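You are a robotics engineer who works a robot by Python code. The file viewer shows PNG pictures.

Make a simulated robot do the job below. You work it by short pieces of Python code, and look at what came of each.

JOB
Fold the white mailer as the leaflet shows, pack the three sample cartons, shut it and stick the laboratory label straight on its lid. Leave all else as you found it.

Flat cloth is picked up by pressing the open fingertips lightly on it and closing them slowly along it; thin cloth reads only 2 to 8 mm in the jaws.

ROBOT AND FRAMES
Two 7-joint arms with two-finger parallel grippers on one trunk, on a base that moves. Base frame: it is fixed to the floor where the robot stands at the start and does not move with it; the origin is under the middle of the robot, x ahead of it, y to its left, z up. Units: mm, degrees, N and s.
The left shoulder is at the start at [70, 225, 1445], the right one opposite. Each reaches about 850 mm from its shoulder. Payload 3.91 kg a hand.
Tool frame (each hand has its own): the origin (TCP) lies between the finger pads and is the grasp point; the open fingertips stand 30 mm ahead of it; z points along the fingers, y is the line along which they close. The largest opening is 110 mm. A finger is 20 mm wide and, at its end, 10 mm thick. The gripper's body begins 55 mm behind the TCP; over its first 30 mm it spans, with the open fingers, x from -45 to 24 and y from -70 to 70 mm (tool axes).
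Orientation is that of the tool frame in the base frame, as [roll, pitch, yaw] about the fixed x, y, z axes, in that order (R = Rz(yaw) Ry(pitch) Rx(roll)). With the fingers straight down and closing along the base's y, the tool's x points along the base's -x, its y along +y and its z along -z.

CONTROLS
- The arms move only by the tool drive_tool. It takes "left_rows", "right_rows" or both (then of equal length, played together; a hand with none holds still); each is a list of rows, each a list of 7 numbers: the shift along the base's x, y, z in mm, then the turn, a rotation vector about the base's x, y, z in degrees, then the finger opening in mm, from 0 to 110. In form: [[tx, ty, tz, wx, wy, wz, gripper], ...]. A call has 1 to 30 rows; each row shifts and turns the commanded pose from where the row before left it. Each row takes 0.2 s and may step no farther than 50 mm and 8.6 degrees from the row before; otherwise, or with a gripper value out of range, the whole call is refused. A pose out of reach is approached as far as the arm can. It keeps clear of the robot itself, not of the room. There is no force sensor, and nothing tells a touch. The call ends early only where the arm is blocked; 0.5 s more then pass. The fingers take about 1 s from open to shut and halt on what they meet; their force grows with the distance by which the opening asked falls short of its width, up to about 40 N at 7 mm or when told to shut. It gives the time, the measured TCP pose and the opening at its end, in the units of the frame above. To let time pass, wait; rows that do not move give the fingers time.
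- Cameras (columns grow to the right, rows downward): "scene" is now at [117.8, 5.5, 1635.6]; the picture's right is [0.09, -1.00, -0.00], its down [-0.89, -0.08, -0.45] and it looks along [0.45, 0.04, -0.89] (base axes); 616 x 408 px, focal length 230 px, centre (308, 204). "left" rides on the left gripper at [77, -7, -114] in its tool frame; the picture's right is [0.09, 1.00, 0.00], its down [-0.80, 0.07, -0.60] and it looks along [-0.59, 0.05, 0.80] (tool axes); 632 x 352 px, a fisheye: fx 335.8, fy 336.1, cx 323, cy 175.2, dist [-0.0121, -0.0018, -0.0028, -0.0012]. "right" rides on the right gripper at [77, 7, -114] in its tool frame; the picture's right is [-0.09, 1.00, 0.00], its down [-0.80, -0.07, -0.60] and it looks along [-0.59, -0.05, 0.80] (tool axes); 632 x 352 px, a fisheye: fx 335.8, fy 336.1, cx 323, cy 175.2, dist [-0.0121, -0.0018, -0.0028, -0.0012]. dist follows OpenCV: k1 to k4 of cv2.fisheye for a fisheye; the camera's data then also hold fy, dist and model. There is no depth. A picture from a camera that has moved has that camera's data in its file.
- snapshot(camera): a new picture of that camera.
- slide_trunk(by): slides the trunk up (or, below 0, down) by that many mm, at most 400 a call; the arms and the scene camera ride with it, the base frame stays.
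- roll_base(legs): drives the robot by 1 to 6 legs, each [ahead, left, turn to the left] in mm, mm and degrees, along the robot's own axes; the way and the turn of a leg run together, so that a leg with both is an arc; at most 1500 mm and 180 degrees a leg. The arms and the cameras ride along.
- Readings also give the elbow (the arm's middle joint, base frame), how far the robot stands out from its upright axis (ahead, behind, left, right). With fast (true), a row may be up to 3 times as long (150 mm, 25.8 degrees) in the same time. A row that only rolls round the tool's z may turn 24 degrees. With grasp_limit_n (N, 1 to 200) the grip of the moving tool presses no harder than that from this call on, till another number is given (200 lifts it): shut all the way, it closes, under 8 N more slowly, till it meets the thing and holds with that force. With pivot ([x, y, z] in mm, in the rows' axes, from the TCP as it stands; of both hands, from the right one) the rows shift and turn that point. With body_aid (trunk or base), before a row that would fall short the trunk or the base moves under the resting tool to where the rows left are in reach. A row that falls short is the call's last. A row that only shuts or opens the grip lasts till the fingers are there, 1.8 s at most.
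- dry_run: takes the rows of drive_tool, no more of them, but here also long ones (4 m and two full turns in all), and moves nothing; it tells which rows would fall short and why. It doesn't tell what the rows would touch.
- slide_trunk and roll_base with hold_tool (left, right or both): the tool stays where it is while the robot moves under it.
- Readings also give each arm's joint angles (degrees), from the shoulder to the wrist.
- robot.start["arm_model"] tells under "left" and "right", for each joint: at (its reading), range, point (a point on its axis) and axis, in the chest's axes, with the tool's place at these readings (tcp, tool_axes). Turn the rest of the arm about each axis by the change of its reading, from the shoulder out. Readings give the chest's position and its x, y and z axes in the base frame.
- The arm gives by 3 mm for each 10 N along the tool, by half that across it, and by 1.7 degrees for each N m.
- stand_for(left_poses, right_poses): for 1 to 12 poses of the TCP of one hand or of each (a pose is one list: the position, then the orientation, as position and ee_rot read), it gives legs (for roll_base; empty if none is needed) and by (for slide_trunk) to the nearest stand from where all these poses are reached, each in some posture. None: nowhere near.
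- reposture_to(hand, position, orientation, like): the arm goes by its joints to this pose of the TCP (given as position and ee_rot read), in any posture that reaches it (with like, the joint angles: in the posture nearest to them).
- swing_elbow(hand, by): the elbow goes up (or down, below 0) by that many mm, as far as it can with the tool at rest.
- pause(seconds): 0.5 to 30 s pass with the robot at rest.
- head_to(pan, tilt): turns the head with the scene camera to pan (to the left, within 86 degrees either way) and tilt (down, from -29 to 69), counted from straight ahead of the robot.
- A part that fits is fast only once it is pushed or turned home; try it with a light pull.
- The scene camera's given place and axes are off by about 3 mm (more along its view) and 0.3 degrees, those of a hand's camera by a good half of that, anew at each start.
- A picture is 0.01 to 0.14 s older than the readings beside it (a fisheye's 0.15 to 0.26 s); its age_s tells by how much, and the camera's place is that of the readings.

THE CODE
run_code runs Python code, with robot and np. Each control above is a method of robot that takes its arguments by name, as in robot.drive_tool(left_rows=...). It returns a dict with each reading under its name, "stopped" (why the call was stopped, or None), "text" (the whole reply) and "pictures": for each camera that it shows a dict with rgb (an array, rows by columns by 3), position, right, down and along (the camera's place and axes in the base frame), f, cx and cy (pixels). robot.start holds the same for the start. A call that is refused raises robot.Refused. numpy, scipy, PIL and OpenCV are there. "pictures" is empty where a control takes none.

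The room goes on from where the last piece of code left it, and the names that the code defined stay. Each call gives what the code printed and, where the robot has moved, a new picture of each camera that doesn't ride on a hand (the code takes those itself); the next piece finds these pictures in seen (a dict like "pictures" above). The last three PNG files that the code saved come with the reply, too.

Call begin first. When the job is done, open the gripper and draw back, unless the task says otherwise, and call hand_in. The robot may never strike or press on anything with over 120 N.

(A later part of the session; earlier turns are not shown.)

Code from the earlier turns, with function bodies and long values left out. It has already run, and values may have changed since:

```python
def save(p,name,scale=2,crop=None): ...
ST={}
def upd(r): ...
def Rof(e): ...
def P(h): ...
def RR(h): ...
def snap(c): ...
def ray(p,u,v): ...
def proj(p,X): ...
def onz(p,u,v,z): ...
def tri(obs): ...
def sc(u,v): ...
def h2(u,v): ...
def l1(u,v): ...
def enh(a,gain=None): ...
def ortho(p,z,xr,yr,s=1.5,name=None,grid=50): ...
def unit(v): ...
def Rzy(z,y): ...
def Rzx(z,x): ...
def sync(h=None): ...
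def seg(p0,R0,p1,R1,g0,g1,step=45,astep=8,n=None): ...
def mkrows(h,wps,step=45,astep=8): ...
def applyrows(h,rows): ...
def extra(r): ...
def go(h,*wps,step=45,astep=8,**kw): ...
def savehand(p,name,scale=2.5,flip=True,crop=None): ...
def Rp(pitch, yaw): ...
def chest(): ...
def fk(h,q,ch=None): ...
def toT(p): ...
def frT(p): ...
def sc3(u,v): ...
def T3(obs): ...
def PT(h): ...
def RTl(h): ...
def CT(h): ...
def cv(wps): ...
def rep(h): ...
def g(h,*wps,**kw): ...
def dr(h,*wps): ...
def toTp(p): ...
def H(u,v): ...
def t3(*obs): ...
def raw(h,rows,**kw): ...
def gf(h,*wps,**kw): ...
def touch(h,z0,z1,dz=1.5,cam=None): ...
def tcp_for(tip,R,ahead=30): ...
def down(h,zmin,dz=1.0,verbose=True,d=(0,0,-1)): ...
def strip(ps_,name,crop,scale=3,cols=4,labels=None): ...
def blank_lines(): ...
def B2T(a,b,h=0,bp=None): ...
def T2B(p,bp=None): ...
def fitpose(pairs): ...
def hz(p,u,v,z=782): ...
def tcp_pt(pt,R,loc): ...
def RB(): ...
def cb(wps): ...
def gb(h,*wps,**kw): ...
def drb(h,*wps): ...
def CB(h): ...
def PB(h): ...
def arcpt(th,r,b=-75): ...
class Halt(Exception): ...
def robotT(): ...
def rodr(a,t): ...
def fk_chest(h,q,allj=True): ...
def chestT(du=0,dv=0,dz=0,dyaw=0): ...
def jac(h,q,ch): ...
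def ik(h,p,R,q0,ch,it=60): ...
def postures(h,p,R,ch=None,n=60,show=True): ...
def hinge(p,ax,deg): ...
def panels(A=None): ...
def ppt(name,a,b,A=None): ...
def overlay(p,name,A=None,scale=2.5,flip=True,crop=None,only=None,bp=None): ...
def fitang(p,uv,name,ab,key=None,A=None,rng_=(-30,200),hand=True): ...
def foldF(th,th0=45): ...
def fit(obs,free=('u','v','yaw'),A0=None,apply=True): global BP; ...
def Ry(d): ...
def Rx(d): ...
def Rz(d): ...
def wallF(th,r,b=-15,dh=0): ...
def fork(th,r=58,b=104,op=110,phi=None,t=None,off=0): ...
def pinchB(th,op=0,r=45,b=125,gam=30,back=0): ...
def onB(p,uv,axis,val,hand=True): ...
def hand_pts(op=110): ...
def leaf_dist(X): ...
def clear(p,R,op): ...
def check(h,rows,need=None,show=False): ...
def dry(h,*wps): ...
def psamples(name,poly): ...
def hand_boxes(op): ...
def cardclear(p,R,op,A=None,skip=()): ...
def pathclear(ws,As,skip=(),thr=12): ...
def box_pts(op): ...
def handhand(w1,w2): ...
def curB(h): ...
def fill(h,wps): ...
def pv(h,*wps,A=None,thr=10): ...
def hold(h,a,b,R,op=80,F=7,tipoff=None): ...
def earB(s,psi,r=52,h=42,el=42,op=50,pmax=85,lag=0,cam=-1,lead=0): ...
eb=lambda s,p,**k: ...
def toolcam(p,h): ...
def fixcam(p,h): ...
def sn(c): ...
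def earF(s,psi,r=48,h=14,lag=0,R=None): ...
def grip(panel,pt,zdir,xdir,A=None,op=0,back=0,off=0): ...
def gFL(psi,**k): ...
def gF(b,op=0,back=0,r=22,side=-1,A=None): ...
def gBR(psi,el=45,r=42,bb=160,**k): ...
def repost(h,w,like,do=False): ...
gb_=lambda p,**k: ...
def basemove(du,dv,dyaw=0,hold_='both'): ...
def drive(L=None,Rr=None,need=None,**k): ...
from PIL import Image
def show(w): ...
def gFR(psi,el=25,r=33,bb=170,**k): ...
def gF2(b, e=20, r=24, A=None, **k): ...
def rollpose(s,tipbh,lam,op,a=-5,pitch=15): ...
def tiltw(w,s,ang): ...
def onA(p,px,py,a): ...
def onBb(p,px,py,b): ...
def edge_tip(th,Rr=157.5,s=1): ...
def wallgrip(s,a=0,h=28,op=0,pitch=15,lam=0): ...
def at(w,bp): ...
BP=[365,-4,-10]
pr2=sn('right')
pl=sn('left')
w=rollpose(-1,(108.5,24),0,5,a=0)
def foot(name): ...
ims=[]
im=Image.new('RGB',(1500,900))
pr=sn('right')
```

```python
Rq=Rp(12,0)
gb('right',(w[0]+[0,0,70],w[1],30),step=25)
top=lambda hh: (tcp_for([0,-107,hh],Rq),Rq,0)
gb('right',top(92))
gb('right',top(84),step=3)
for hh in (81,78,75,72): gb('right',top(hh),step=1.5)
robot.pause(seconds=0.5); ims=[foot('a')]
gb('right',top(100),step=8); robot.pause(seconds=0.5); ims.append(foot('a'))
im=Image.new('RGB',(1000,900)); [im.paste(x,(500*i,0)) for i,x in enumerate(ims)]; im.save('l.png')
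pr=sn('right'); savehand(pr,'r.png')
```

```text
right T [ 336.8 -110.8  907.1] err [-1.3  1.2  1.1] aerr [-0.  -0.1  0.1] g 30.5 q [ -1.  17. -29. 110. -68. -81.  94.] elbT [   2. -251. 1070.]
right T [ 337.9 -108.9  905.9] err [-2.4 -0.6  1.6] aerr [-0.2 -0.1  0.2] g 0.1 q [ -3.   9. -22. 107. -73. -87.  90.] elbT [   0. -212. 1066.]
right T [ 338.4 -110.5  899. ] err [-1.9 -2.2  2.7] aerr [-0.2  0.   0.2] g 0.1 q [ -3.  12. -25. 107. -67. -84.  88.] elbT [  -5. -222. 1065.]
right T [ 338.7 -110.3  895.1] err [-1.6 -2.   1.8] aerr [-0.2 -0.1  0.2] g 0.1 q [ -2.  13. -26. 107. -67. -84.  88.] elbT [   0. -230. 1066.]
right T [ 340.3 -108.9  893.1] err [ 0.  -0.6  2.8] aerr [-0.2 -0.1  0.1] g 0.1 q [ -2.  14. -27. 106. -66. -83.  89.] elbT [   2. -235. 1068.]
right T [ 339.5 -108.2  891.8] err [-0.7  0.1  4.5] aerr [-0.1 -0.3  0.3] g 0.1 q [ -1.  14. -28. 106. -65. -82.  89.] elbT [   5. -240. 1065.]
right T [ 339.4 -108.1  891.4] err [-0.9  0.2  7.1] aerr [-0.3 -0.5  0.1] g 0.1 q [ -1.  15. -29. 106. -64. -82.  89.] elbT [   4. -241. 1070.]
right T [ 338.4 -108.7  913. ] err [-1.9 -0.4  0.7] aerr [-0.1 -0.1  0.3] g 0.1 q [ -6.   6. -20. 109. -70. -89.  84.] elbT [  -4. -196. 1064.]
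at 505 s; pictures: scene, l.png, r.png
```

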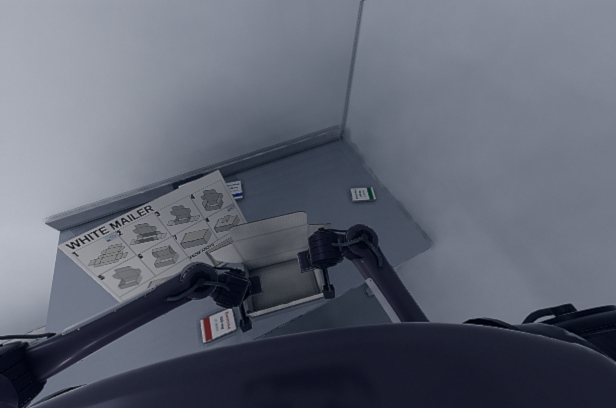

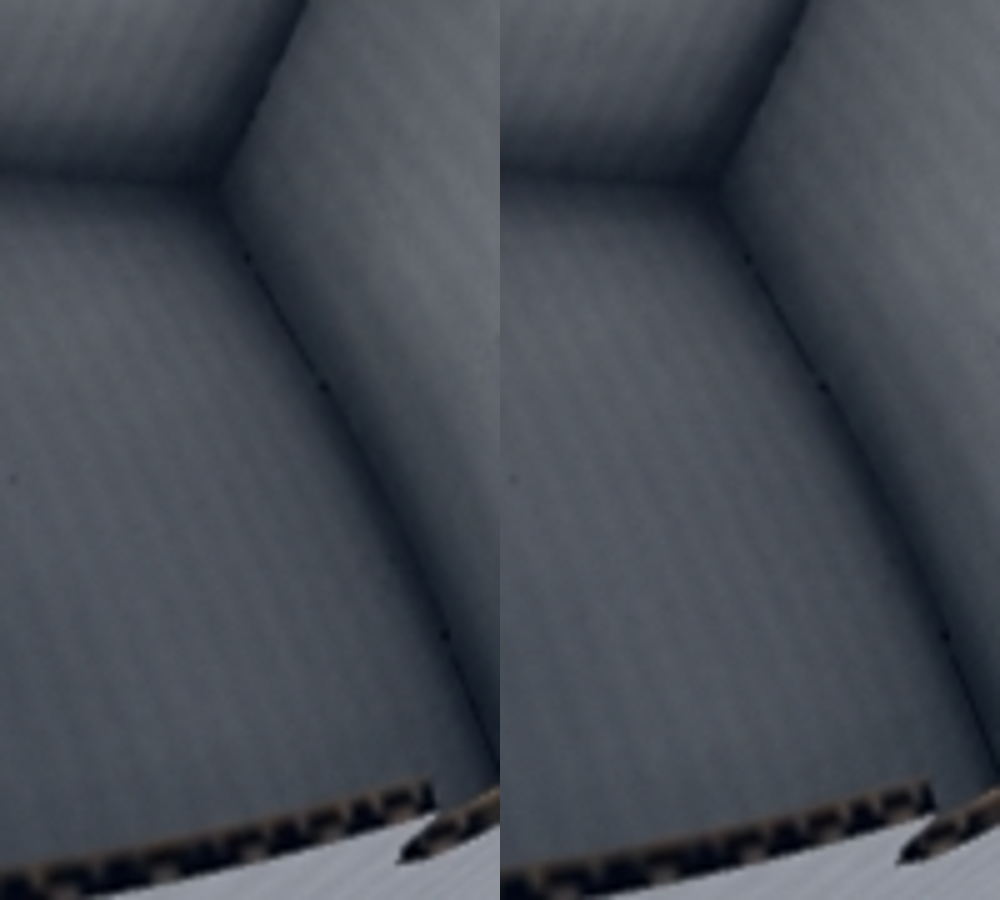

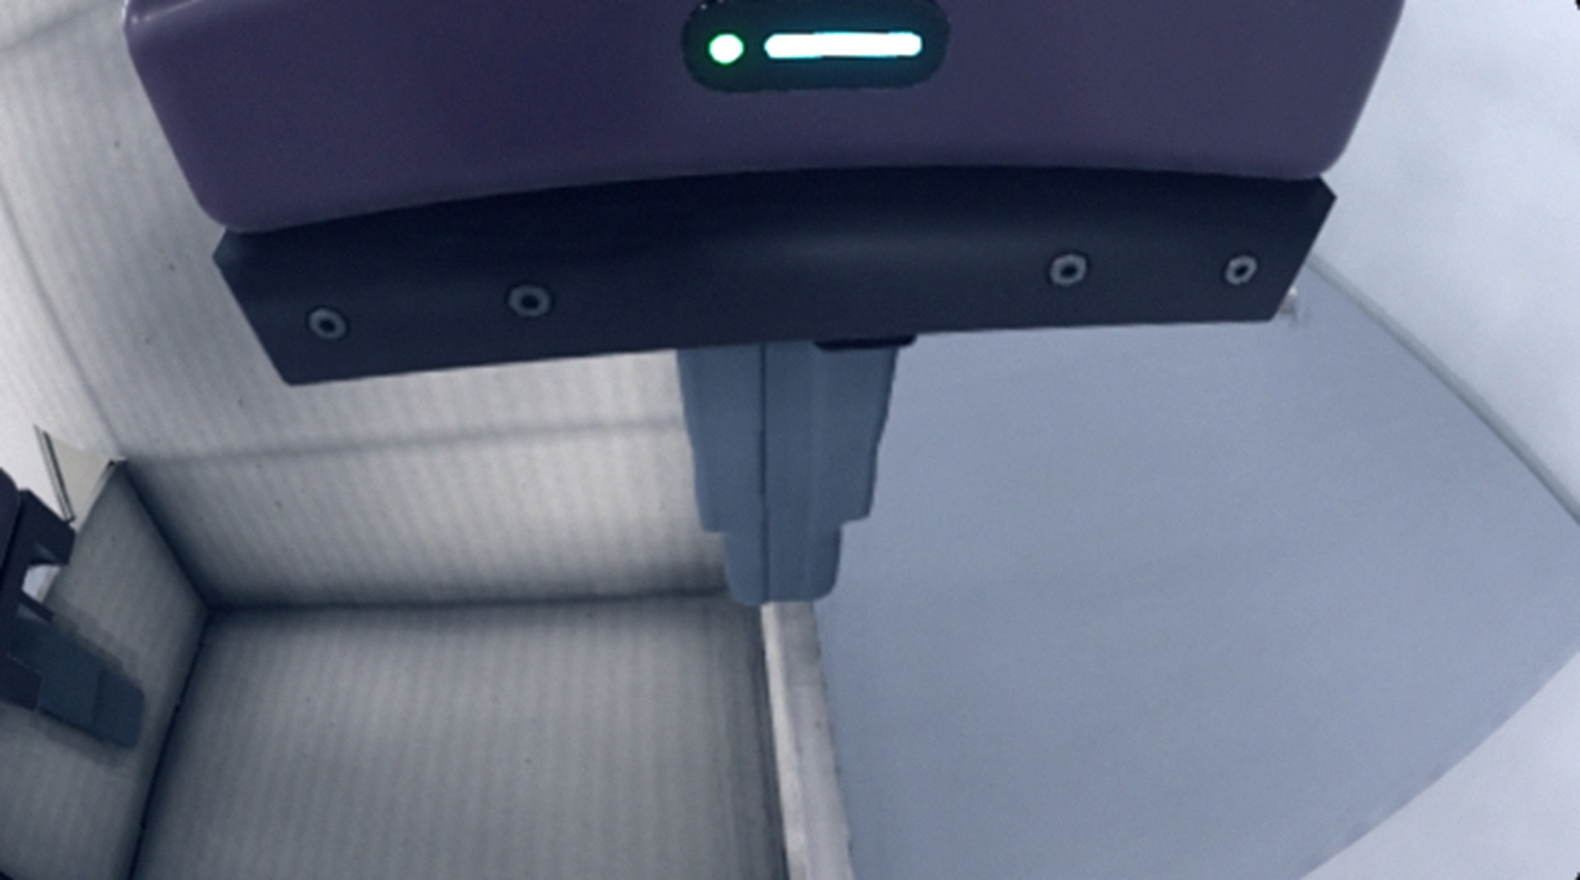

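```python
cur=curB('left')
gb('left',(cur[0],cur[1],30),(cur[0],cur[1],30)); gb('left',(cur[0]+[0,0,70],cur[1],30),step=25)
def footL():
    p=sn('right'); return Image.fromarray(p['rgb'][::-1,::-1]).crop((20,200,120,352)).resize((600,912),Image.BICUBIC)
topL=lambda hh: (tcp_for([0,107,hh],Rq),Rq,0)
gb('left',topL(95)); ims=[footL()]
gb('left',topL(84),step=3)
for hh in (81,78,75,73): gb('left',topL(hh),step=1.5)
gb('left',topL(105),step=8); robot.pause(seconds=0.5); ims.append(footL())
im=Image.new('RGB',(1200,912)); [im.paste(x,(600*i,0)) for i,x in enumerate(ims)]; im.save('r.png')
pl=sn('left'); overlay(pl,'l.png')
print({k:v for k,v in ST.items() if k not in('left','right','pictures','text')})
am=robot.start['arm_model']['right']; print(am if not isinstance(am,dict) else {k:(v if k!='joints' else [(j['point'],j['range']) for j in v]) for k,v in am.items()})
```

```text
left T [377.9 108.5 838.4] err [ 1.1  1.8 -1.6] aerr [-0.  -0.1  0.2] g 29.8 q [ 22.  46. -68. 108. -46. -60. 122.] elbT [ 285.  427. 1158.]
left T [380.5 107.1 908.7] err [ 3.6  0.5 -1.3] aerr [-0.  -0.2  0.2] g 29.8 q [ 20.  43. -54. 116. -78. -63. 144.] elbT [ 282.  416. 1147.]
left T [378.7 102.9 904.4] err [ 1.3  0.4 -2.9] aerr [ 0.2 -0.1  0. ] g 0.0 q [ 24.  41. -57. 114. -82. -59. 148.] elbT [ 302.  408. 1150.]
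left T [379.4 103.9 894. ] err [ 2.   1.4 -2.3] aerr [ 0.2 -0.1  0. ] g 0.0 q [ 26.  43. -61. 113. -77. -58. 146.] elbT [ 302.  407. 1159.]
left T [379.9 102.9 892.8] err [ 2.5  0.5 -0.5] aerr [ 0.2 -0.2  0.2] g 0.0 q [ 26.  43. -61. 113. -76. -58. 145.] elbT [ 301.  409. 1157.]
left T [379.3 103.7 891.9] err [1.9 1.2 1.6] aerr [ 0.  -0.3  0.2] g 0.0 q [ 26.  43. -61. 113. -76. -58. 144.] elbT [ 302.  412. 1157.]
left T [379.8 102.8 890.3] err [2.4 0.4 3. ] aerr [ 0.1 -0.2  0. ] g 0.0 q [ 26.  43. -61. 112. -75. -58. 144.] elbT [ 298.  408. 1156.]
left T [379.9 102.6 889.8] err [2.4 0.2 4.5] aerr [ 0.2 -0.3  0.2] g 0.0 q [ 26.  43. -61. 112. -76. -58. 144.] elbT [ 302.  408. 1156.]
left T [380.9 104.4 914.2] err [ 3.4  1.9 -3.1] aerr [ 0.2 -0.   0. ] g 0.0 q [ 30.  43. -63. 116. -84. -55. 154.] elbT [ 315.  406. 1164.]
{'stopped': None, 'time_s': 513.1, 'left_position': [349.9, 183.1, 914.2], 'left_ee_rot': [179.8, 12.0, -177.7], 'left_opening': 0.0, 'left_joint angles': [30.3, 42.7, -62.6, 115.7, -84.2, -55.3, 154.1], 'left_elbow': [221.5, 463.7, 1164.4], 'right_position': [353.9, -34.8, 914.3], 'right_ee_rot': [-179.9, 12.1, -177.4], 'right_opening': 0.1, 'right_joint angles': [-5.9, 6.4, -19.7, 109.3, -70.1, -89.1, 84.1], 'right_elbow': [33.3, -191.3, 1061.0], 'trunk travel left (down, up)': [-856.0, 84.0], 'robot x, y, heading': [-4.9, 65.1, -4.3], 'stands out': [410.0, 265.0, 491.0, 312.0], 'chest position': [-1.3, 64.3, 1362.1], 'chest axes': [[0.997, -0.0767, -0.0027], [0.0767, 0.9971, -0.0006], [0.0028, 0.0004, 1.0]], 'head pan, tilt': [-8.0, 55.0], 'arm_model': {'left': {'at': [8.92, 4.8, 20.52, 88.18, 9.5, -98.22, -30.42], 'range': [[-66.0, 170.0], [-23.0, 147.0], [-147.0, 147.0], [2.0, 144.0], [-84.0, 84.0], [-115.0, 115.0], [-172.0, 172.0]], 'point': [[65.6,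 155.0, 0.4], [65.6, 225.0, 0.4], [79.8, 232.5, -88.2], [131.3, 257.1, -291.3], [397.4, 358.8, -269.5], [461.3, 396.4, -258.5], [461.6, 396.4, -313.5]], 'axis': [[0.0, -1.0, 0.0], [0.9874, 0.0, 0.1581], [-0.1575, -0.0837, 0.984], [0.3586, -0.9332, -0.0219], [-0.1283, -0.0725, 0.9891], [0.5063, -0.8624, 0.0024], [-0.0051, -0.0002, 1.0]], 'slides': [False, False, False, False, False, False, False], 'tcp': [462.3, 396.4, -448.5], 'tool_axes': [[-1.0, 0.0001, -0.0051], [0.0001, 1.0, 0.0002], [0.0051, 0.0002, -1.0]]}, 'right': {'at': [0.15, 0.58, 28.76, 98.36, 3.26, -98.68, -31.99], 'range': [[-66.0, 170.0], [-23.0, 147.0], [-147.0, 147.0], [2.0, 144.0], [-84.0, 84.0], [-115.0, 115.0], [-172.0, 172.0]], 'point': [[65.6, -155.0, 0.4], [65.6, -225.0, 0.4], [66.1, -225.9, -89.6], [84.9, -237.7, -299.4], [334.4, -374.6, -274.9], [397.3, -413.8, -263.3], [397.5, -413.8, -318.3]], 'axis': [[0.0, -1.0, 0.0], [-1.0, 0.0, -0.0056], [0.0056, -0.0102, -0.9999], [-0.4813, -0.8766, 0.0062], [0.133, -0.08, -0.9879], [-0.5298, -0.8481, -0.0026], [0.0051, -0.0001, -1.0]], 'slides': [False, False, False, False, False, False, False], 'tcp': [398.2, -413.8, -453.3], 'tool_axes': [[-1.0, 0.0001, -0.0051], [0.0001, 1.0, -0.0001], [0.0051, -0.0001, -1.0]]}}, 'left hand out of reach, approached as far as the arm can': 'row 1', "left joints allow a turn about the tool's z of": [360.0, -20.0], 'right hand out of reach, approached as far as the arm can': "row 1 (row 1: the arm would meet the robot's body; short by 3.0 mm and 8.0 degrees)", "right joints allow a turn about the tool's z of": [200.0, -260.0], 'stopped in row 4 (right hand)': 'the arm was blocked; the commanded pose is now the measured one', 'stopped in row 2 (right hand)': 'the arm was blocked; the commanded pose is now the measured one',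 'stopped (right hand)': 'the arm was blocked; the commanded pose is now the measured one', 'stopped in row 12 (right hand)': 'the arm was blocked; the commanded pose is now the measured one'}
{'at': [0.15, 0.58, 28.76, 98.36, 3.26, -98.68, -31.99], 'range': [[-66.0, 170.0], [-23.0, 147.0], [-147.0, 147.0], [2.0, 144.0], [-84.0, 84.0], [-115.0, 115.0], [-172.0, 172.0]], 'point': [[65.6, -155.0, 0.4], [65.6, -225.0, 0.4], [66.1, -225.9, -89.6], [84.9, -237.7, -299.4], [334.4, -374.6, -274.9], [397.3, -413.8, -263.3], [397.5, -413.8, -318.3]], 'axis': [[0.0, -1.0, 0.0], [-1.0, 0.0, -0.0056], [0.0056, -0.0102, -0.9999], [-0.4813, -0.8766, 0.0062], [0.133, -0.08, -0.9879], [-0.5298, -0.8481, -0.0026], [0.0051, -0.0001, -1.0]], 'slides': [False, False, False, False, False, False, False], 'tcp': [398.2, -413.8, -453.3], 'tool_axes': [[-1.0, 0.0001, -0.0051], [0.0001, 1.0, -0.0001], [0.0051, -0.0001, -1.0]]}
at 514 s; pictures: scene, r.png, l.png
```

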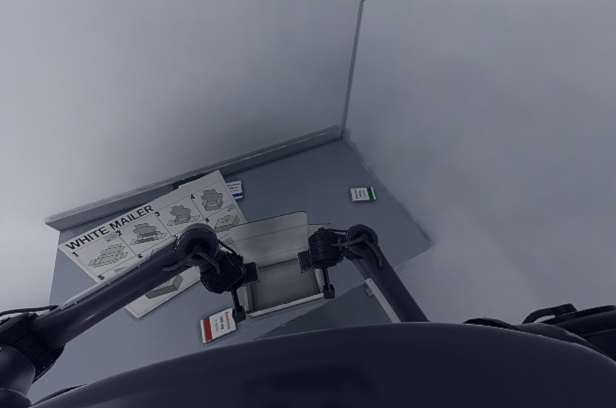

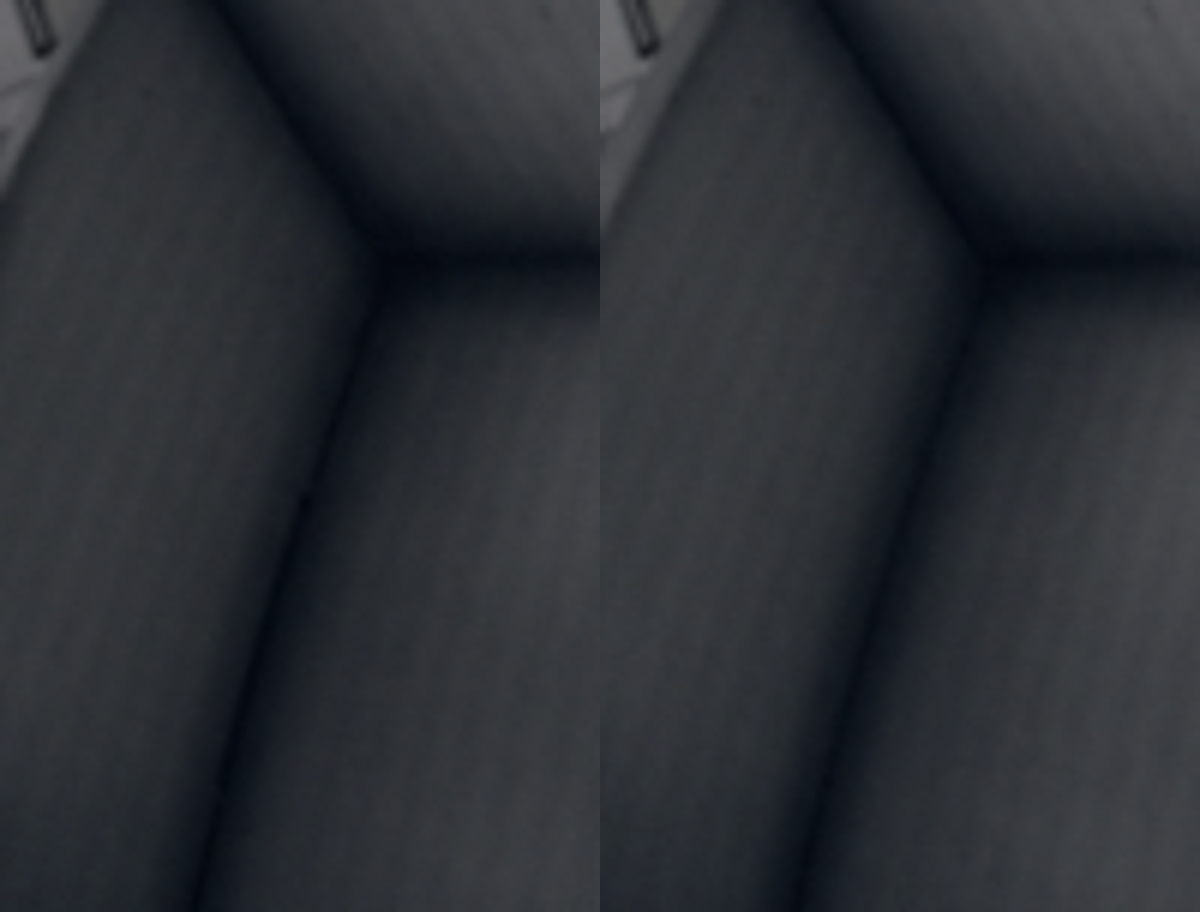

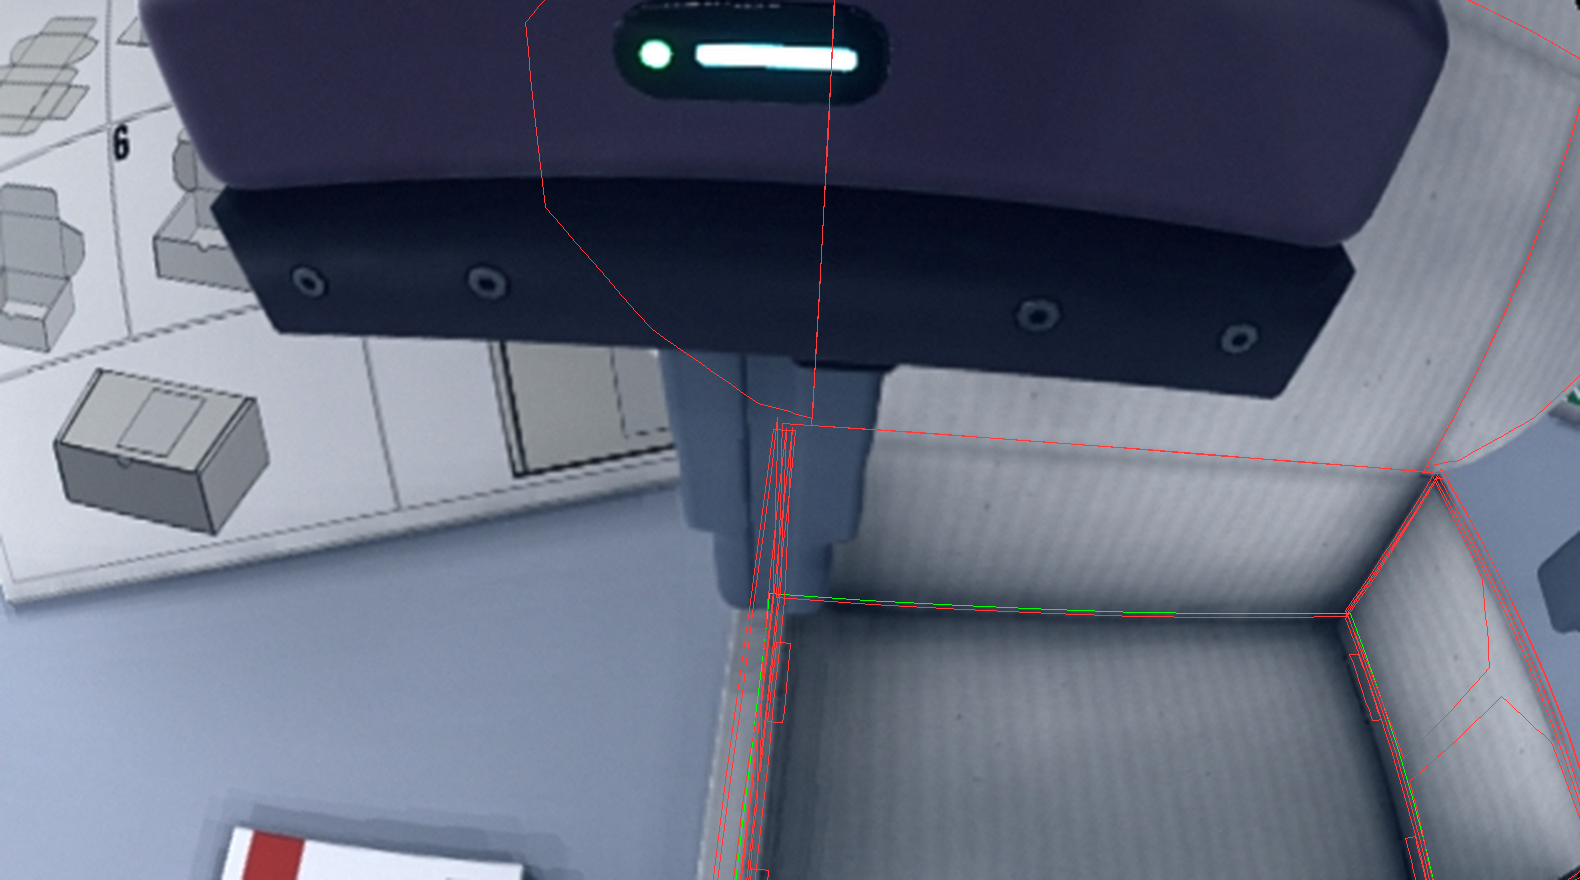

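```python
for k in [k for k in ST if 'out of reach' in k or k.startswith('stopped in') or k.startswith('stopped (') or 'joints allow' in k]: del ST[k]
wl=[(np.array([365,170,930]),Rp(15,-45),85),(np.array([330,225,890]),Rp(15,-89),85)]
wr=[(np.array([350,-200,940]),Rp(25,-15),60),(np.array([480,-370,900]),Rp(35,-20),100)]
dr('left',*wl); dr('right',*wr)
g('left',*wl); g('right',*wr)
robot.pause(seconds=0.5)
pl=sn('left'); savehand(pl,'l.png'); pr=sn('right'); savehand(pr,'r.png')
```

```text
left {'wall': 631, 'back': 500, 'leaf': 132, 'table': 157, 'tips': 79}
every row is in reach 
right {'wall': 153, 'back': 411, 'leaf': 241, 'table': 143, 'tips': 90}
every row is in reach 
left T [333.6 226.  888.7] err [ 3.6  1.  -1.3] aerr [-0.3  0.1  0.2] g 84.7 q [ 22.  80. -72. 124. -38. -23.  42.] elbT [ 253.  528. 1298.]
right T [ 479.9 -366.   899.6] err [-0.1  4.  -0.4] aerr [-0.4  0.  -0.2] g 99.9 q [ 16.  41. -33.  88. -27. -46.  70.] elbT [  34. -377. 1139.]
at 519 s; pictures: scene, l.png, r.png
```

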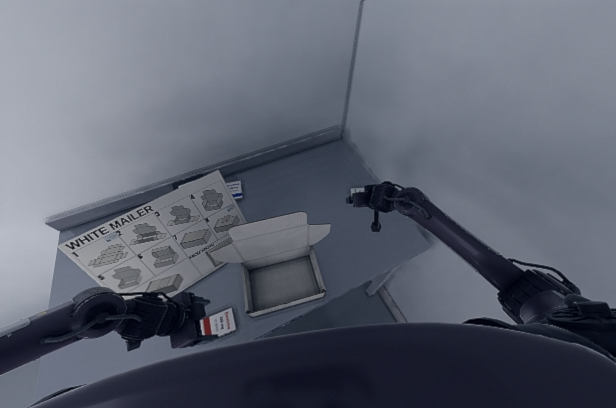

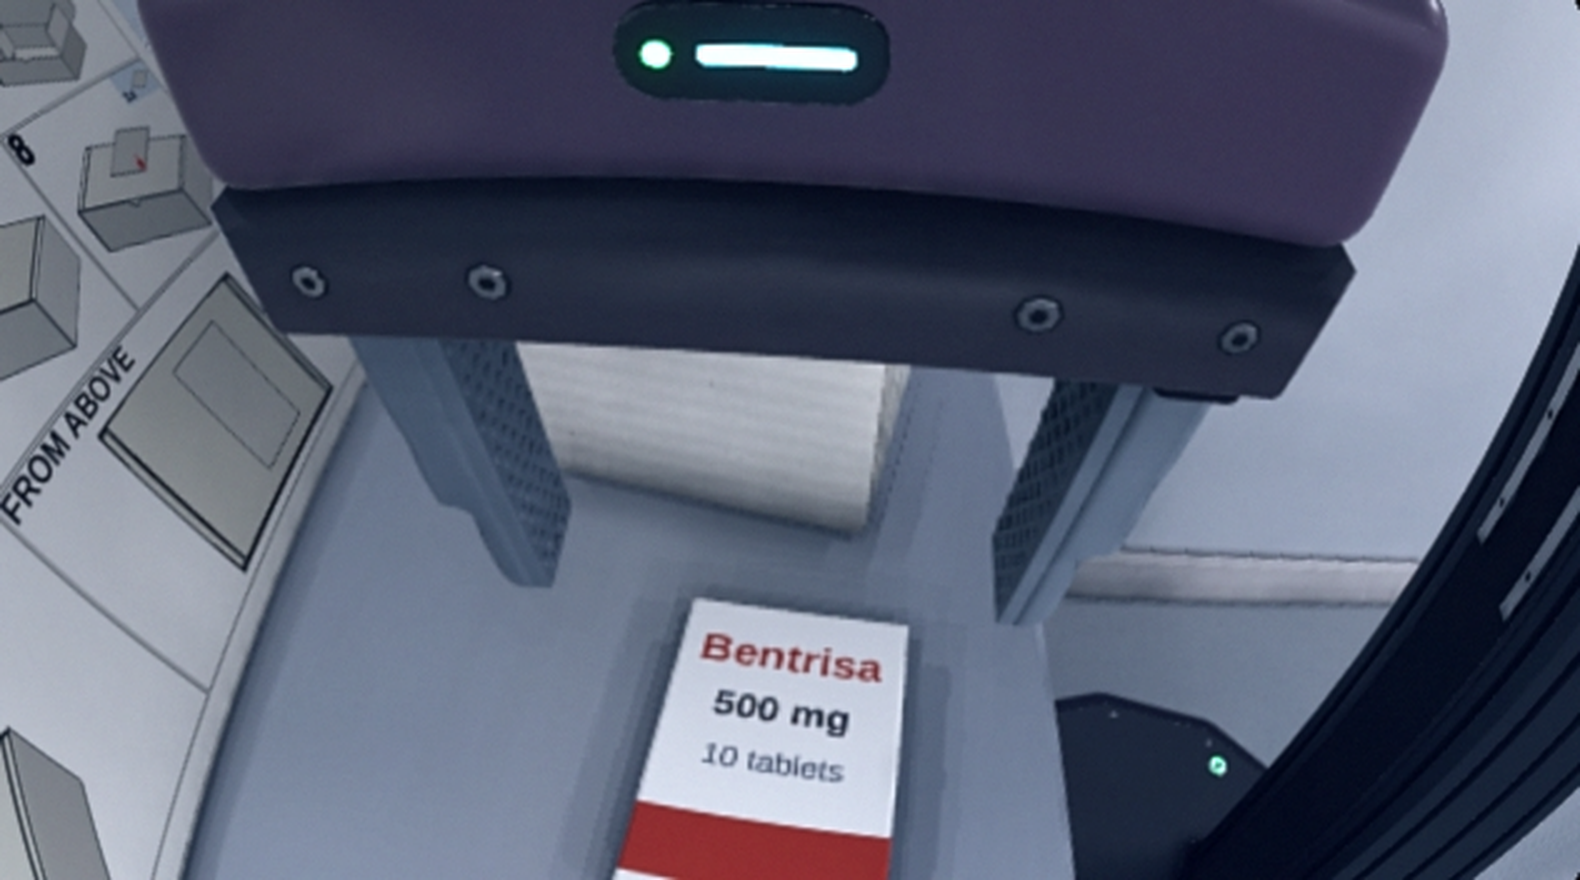

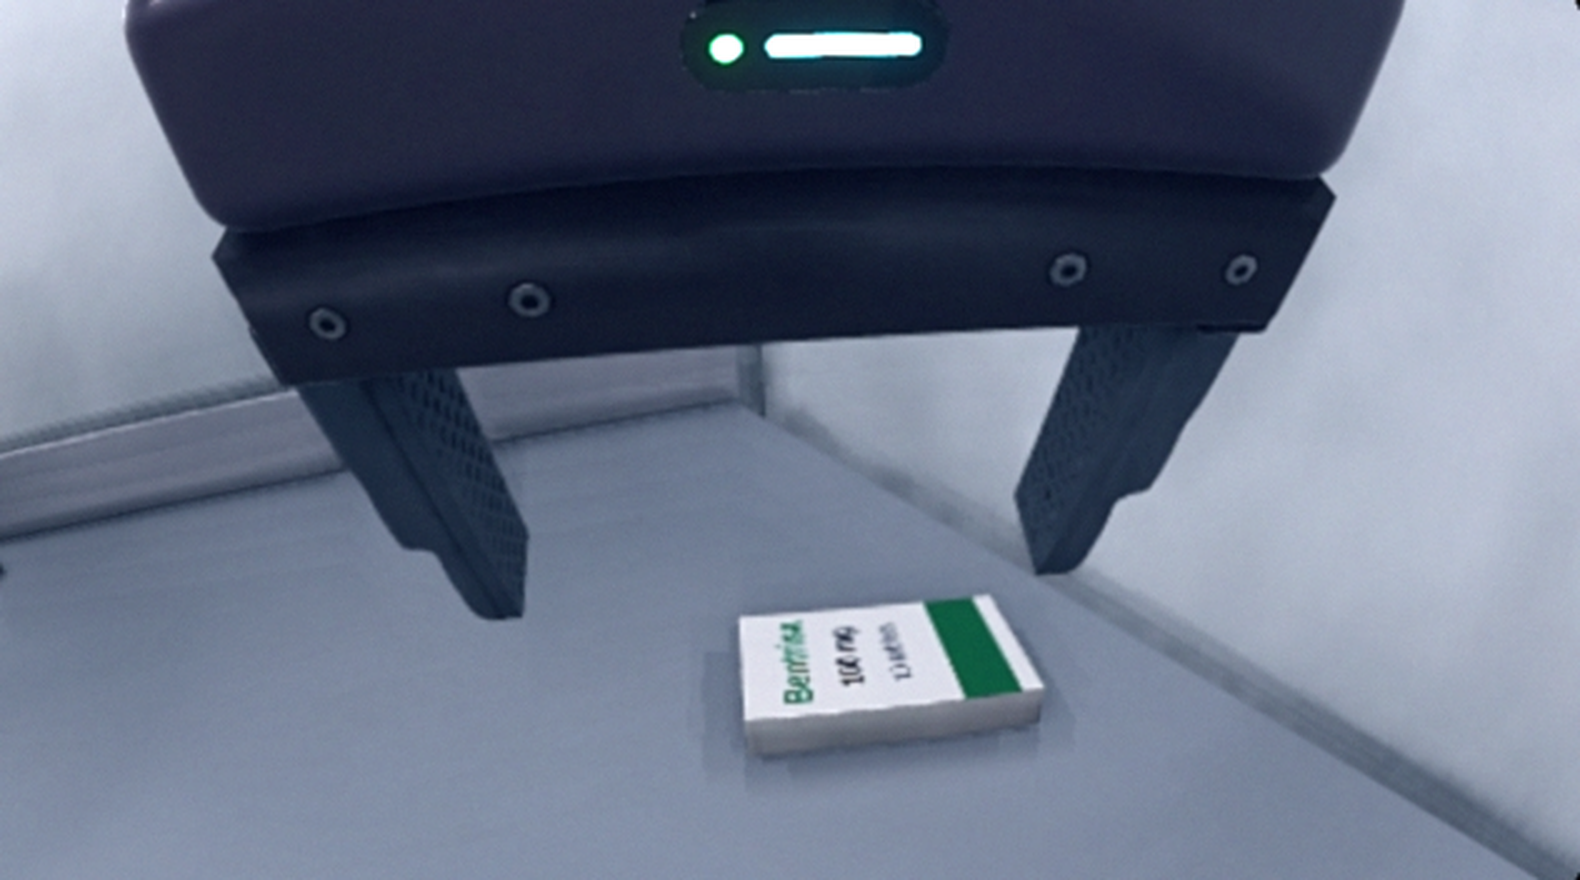

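```python
for z in (796,799):
    print(z,'red',[np.round(hz(pl,*q,z)[:2],1).tolist() for q in [(694,598),(908,626),(616,869),(889,880)]])
    print(z,'green',[np.round(hz(pr,*q,z)[:2],1).tolist() for q in [(738,616),(989,596),(1043,688),(744,719)]])
print('green bottom',[np.round(hz(pr,*q,780.5)[:2],1).tolist() for q in [(1040,721),(747,757)]])
```

```text
796 red [[359.9, 173.0], [298.6, 176.0], [363.8, 258.0], [302.2, 253.0]]
796 green [[607.2, -401.7], [573.7, -487.5], [517.7, -466.0], [550.4, -380.2]]
799 red [[359.3, 175.5], [299.1, 178.4], [363.2, 259.2], [302.5, 254.2]]
799 green [[602.4, -400.0], [569.6, -484.0], [514.7, -463.0], [546.7, -378.9]]
green bottom [[519.7, -468.9], [551.0, -380.5]]
at 519 s; pictures: none, as the robot has not moved
```

```python
Rr_=Rp(15,-92.8)
red=(tcp_for([331.4,220.5,785.5],Rr_),Rr_,84)
up=np.array([0,0,1.0])
Rb=Rp(15,0)
pB=lambda a,b,hh,R,op: at((tcp_for([a,b,hh],R),R,op),BP)
plan=[(red[0]+40*up,Rr_,84),red,(red[0]+125*up,Rr_,84),(np.array([345,110,935]),Rp(18,-50),84),pB(-5,0,115,Rb,84),pB(2,0,60,Rb,84),pB(5,0,5,Rb,84)]
dr('left',*plan)
ws=[(T2B(w[0]),RB().inv()*w[1],w[2]) for w in plan]; pathclear(fill('left',ws),[None]*200,thr=15)
g('left',plan[0],step=25); robot.pause(seconds=0.5); pl=sn('left'); savehand(pl,'l.png')
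```

```text
left {'wall': 513, 'back': 519, 'leaf': 103, 'table': 82, 'tips': 3}
every row is in reach 
{('f+', 'base'): (3, 28), ('f-', 'base'): (3, 28)}
left T [334.1 227.1 851.7] err [ 2.3 -1.1 -2.8] aerr [-0.2 -0.2  0.3] g 84.7 q [ 20.  76. -73. 117. -34. -22.  33.] elbT [ 260.  524. 1275.]
at 521 s; pictures: scene, l.png
```

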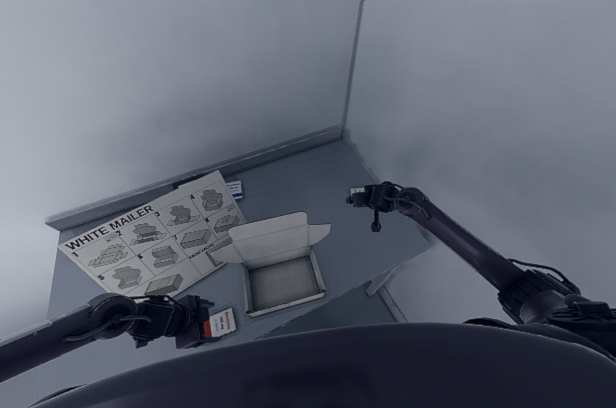

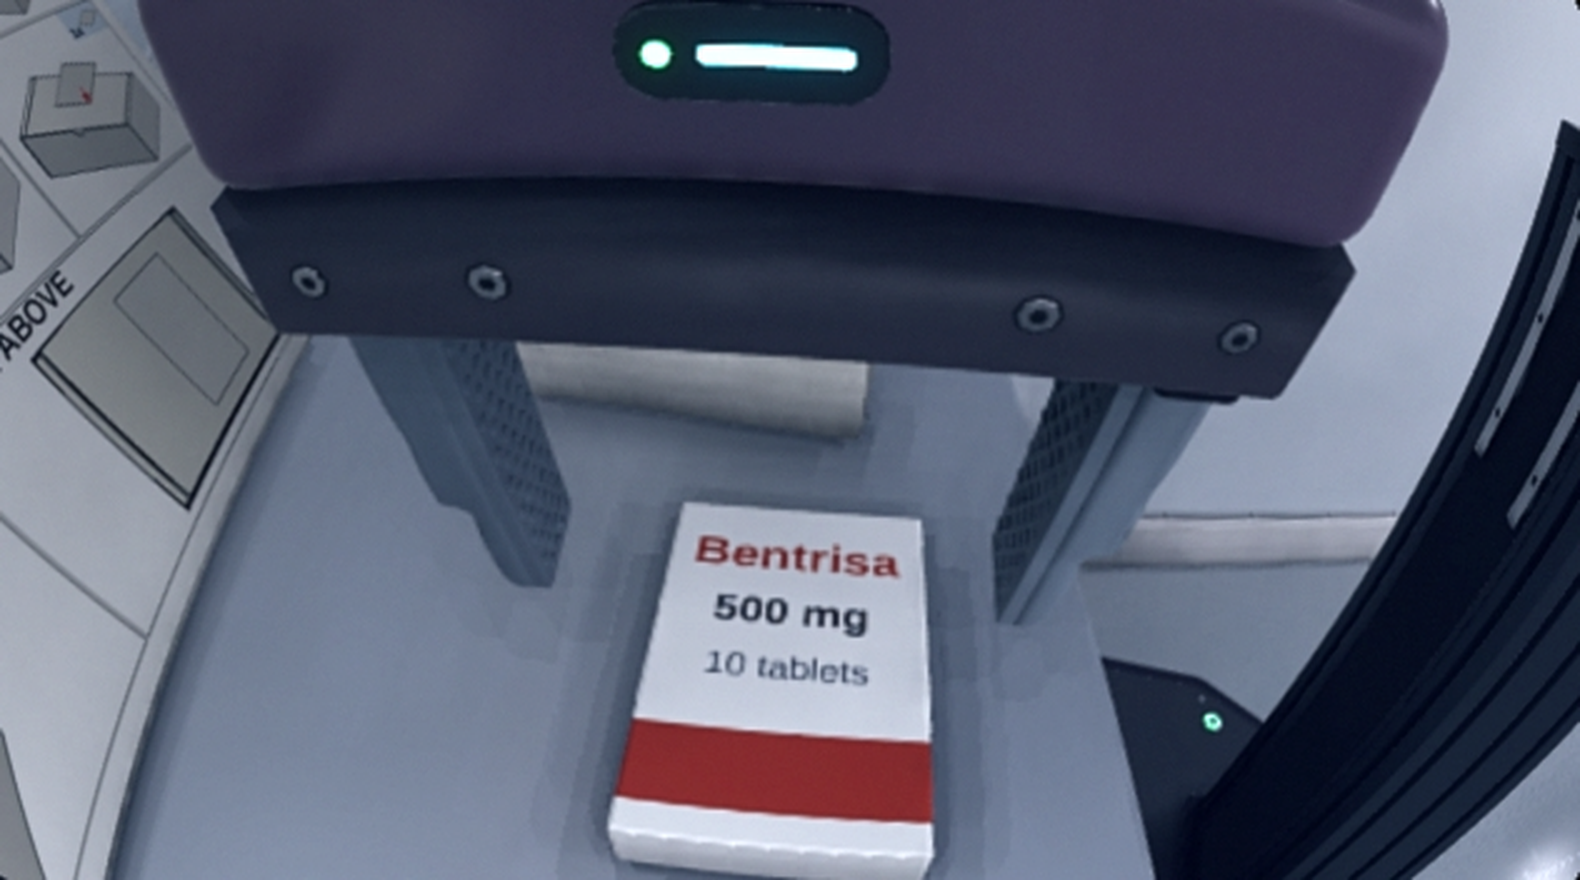

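```python
print([np.round(hz(pl,*q,795.5)[:2],1).tolist() for q in [(682,502),(920,519),(933,853),(609,826)]])
red=(tcp_for([329.5,220,787.3],Rr_),Rr_,84)
g('left',red,step=12,need=dict(tips=1))
g('left',(red[0],Rr_,0),grasp_limit_n=14,need=dict(tips=1))
g('left',(red[0]+30*up,Rr_,0),step=10,need=dict(tips=1))
g('left',(red[0]+125*up,Rr_,0))
pl=sn('left'); savehand(pl,'l.png')
```

```text
[[359.3, 174.3], [298.7, 177.0], [302.9, 267.5], [362.9, 264.8]]
left T [331.4 227.  815.4] err [ 1.5 -0.7 -0.9] aerr [-0.2 -0.1  0.3] g 84.7 q [ 21.  71. -78. 110. -30. -21.  30.] elbT [ 265.  514. 1253.]
left T [331.3 226.7 815.2] err [ 1.4 -1.  -1.1] aerr [-0.1 -0.3  0.3] g 60.4 q [ 21.  71. -78. 110. -30. -22.  30.] elbT [ 264.  513. 1255.]
left T [330.  227.  844.4] err [ 0.2 -0.8 -1.9] aerr [-0.1 -0.2  0.4] g 60.4 q [ 22.  75. -76. 116. -33. -22.  33.] elbT [ 263.  523. 1272.]
left T [334.1 227.9 937.4] err [ 4.2  0.1 -3.9] aerr [-0.  -0.3  0.4] g 60.4 q [ 27.  86. -70. 131. -45. -19.  44.] elbT [ 252.  538. 1331.]
at 527 s; pictures: scene, l.png
```

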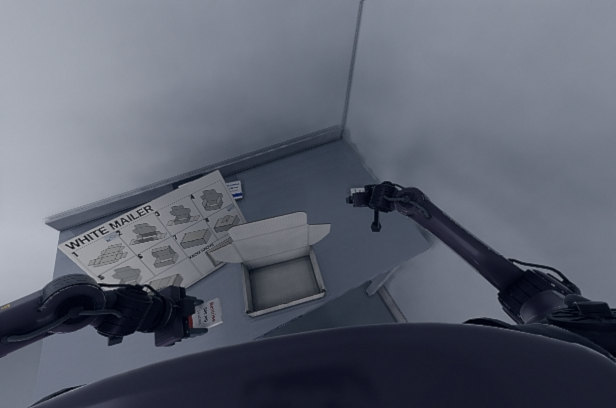

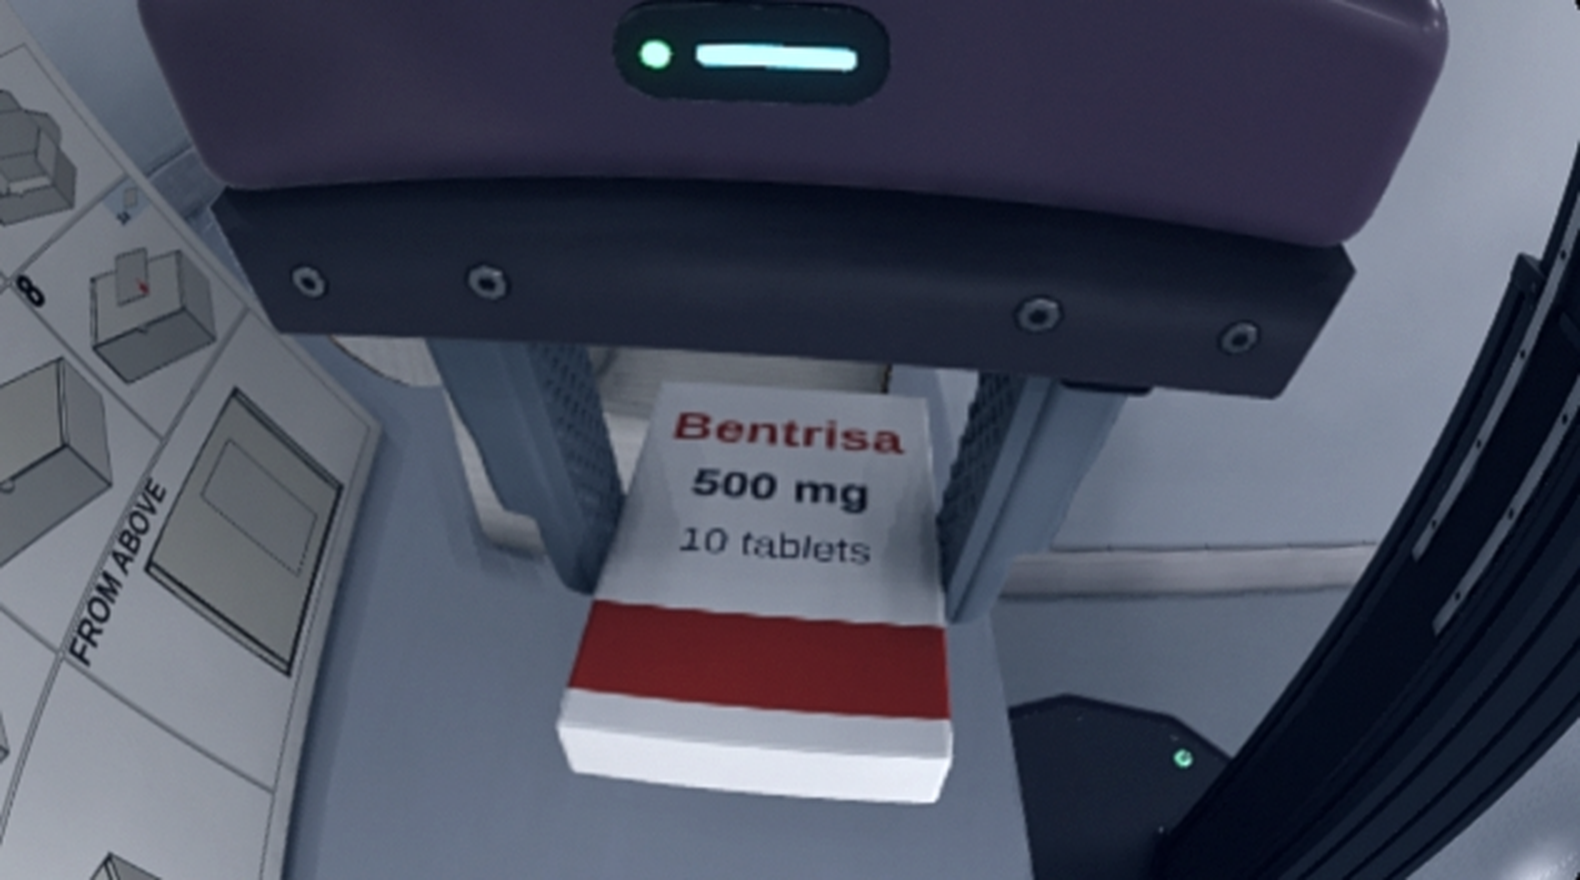

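```python
g('left',(np.array([345,110,935]),Rp(18,-50),0),pB(-5,0,115,Rb,0))
g('left',pB(0,0,60,Rb,0),pB(3,0,25,Rb,0),step=20)
pl=sn('left'); overlay(pl,'l.png')
g('left',pB(3,0,8,Rb,0),step=5)
w=pB(3,0,8,Rb,78); g('left',w,w,grasp_limit_n=200)
g('left',pB(-5,0,110,Rb,78),step=25)
robot.pause(seconds=0.5); pl2=sn('left'); overlay(pl2,'l2.png')
```

```text
left T [354.9   1.5 927.4] err [2.4 3.3 0.4] aerr [ 0.1 -0.2  0.1] g 60.4 q [ -4.  11. -34. 113. -56. -94.  98.] elbT [ 152.  306. 1065.]
left T [361.   -1.6 835.9] err [ 0.7  1.5 -1.1] aerr [ 0.2 -0.2  0.2] g 60.4 q [ 14.  24. -59.  98. -40. -74. 107.] elbT [ 244.  339. 1092.]
left T [362.    0.2 818.6] err [ 1.7  3.3 -1.4] aerr [ 0.3 -0.2  0.2] g 60.4 q [ 16.  25. -63.  95. -36. -71. 106.] elbT [ 253.  342. 1094.]
left T [362.1   0.5 818.1] err [ 1.8  3.6 -1.9] aerr [ 0.3 -0.2  0.2] g 78.5 q [ 16.  25. -63.  95. -36. -71. 106.] elbT [ 253.  342. 1094.]
left T [355.3   0.  921.5] err [ 2.8  1.8 -0.5] aerr [ 0.3 -0.1  0.2] g 78.5 q [ -2.  12. -34. 111. -56. -92.  98.] elbT [ 161.  306. 1061.]
at 538 s; pictures: scene, l.png, l2.png
```

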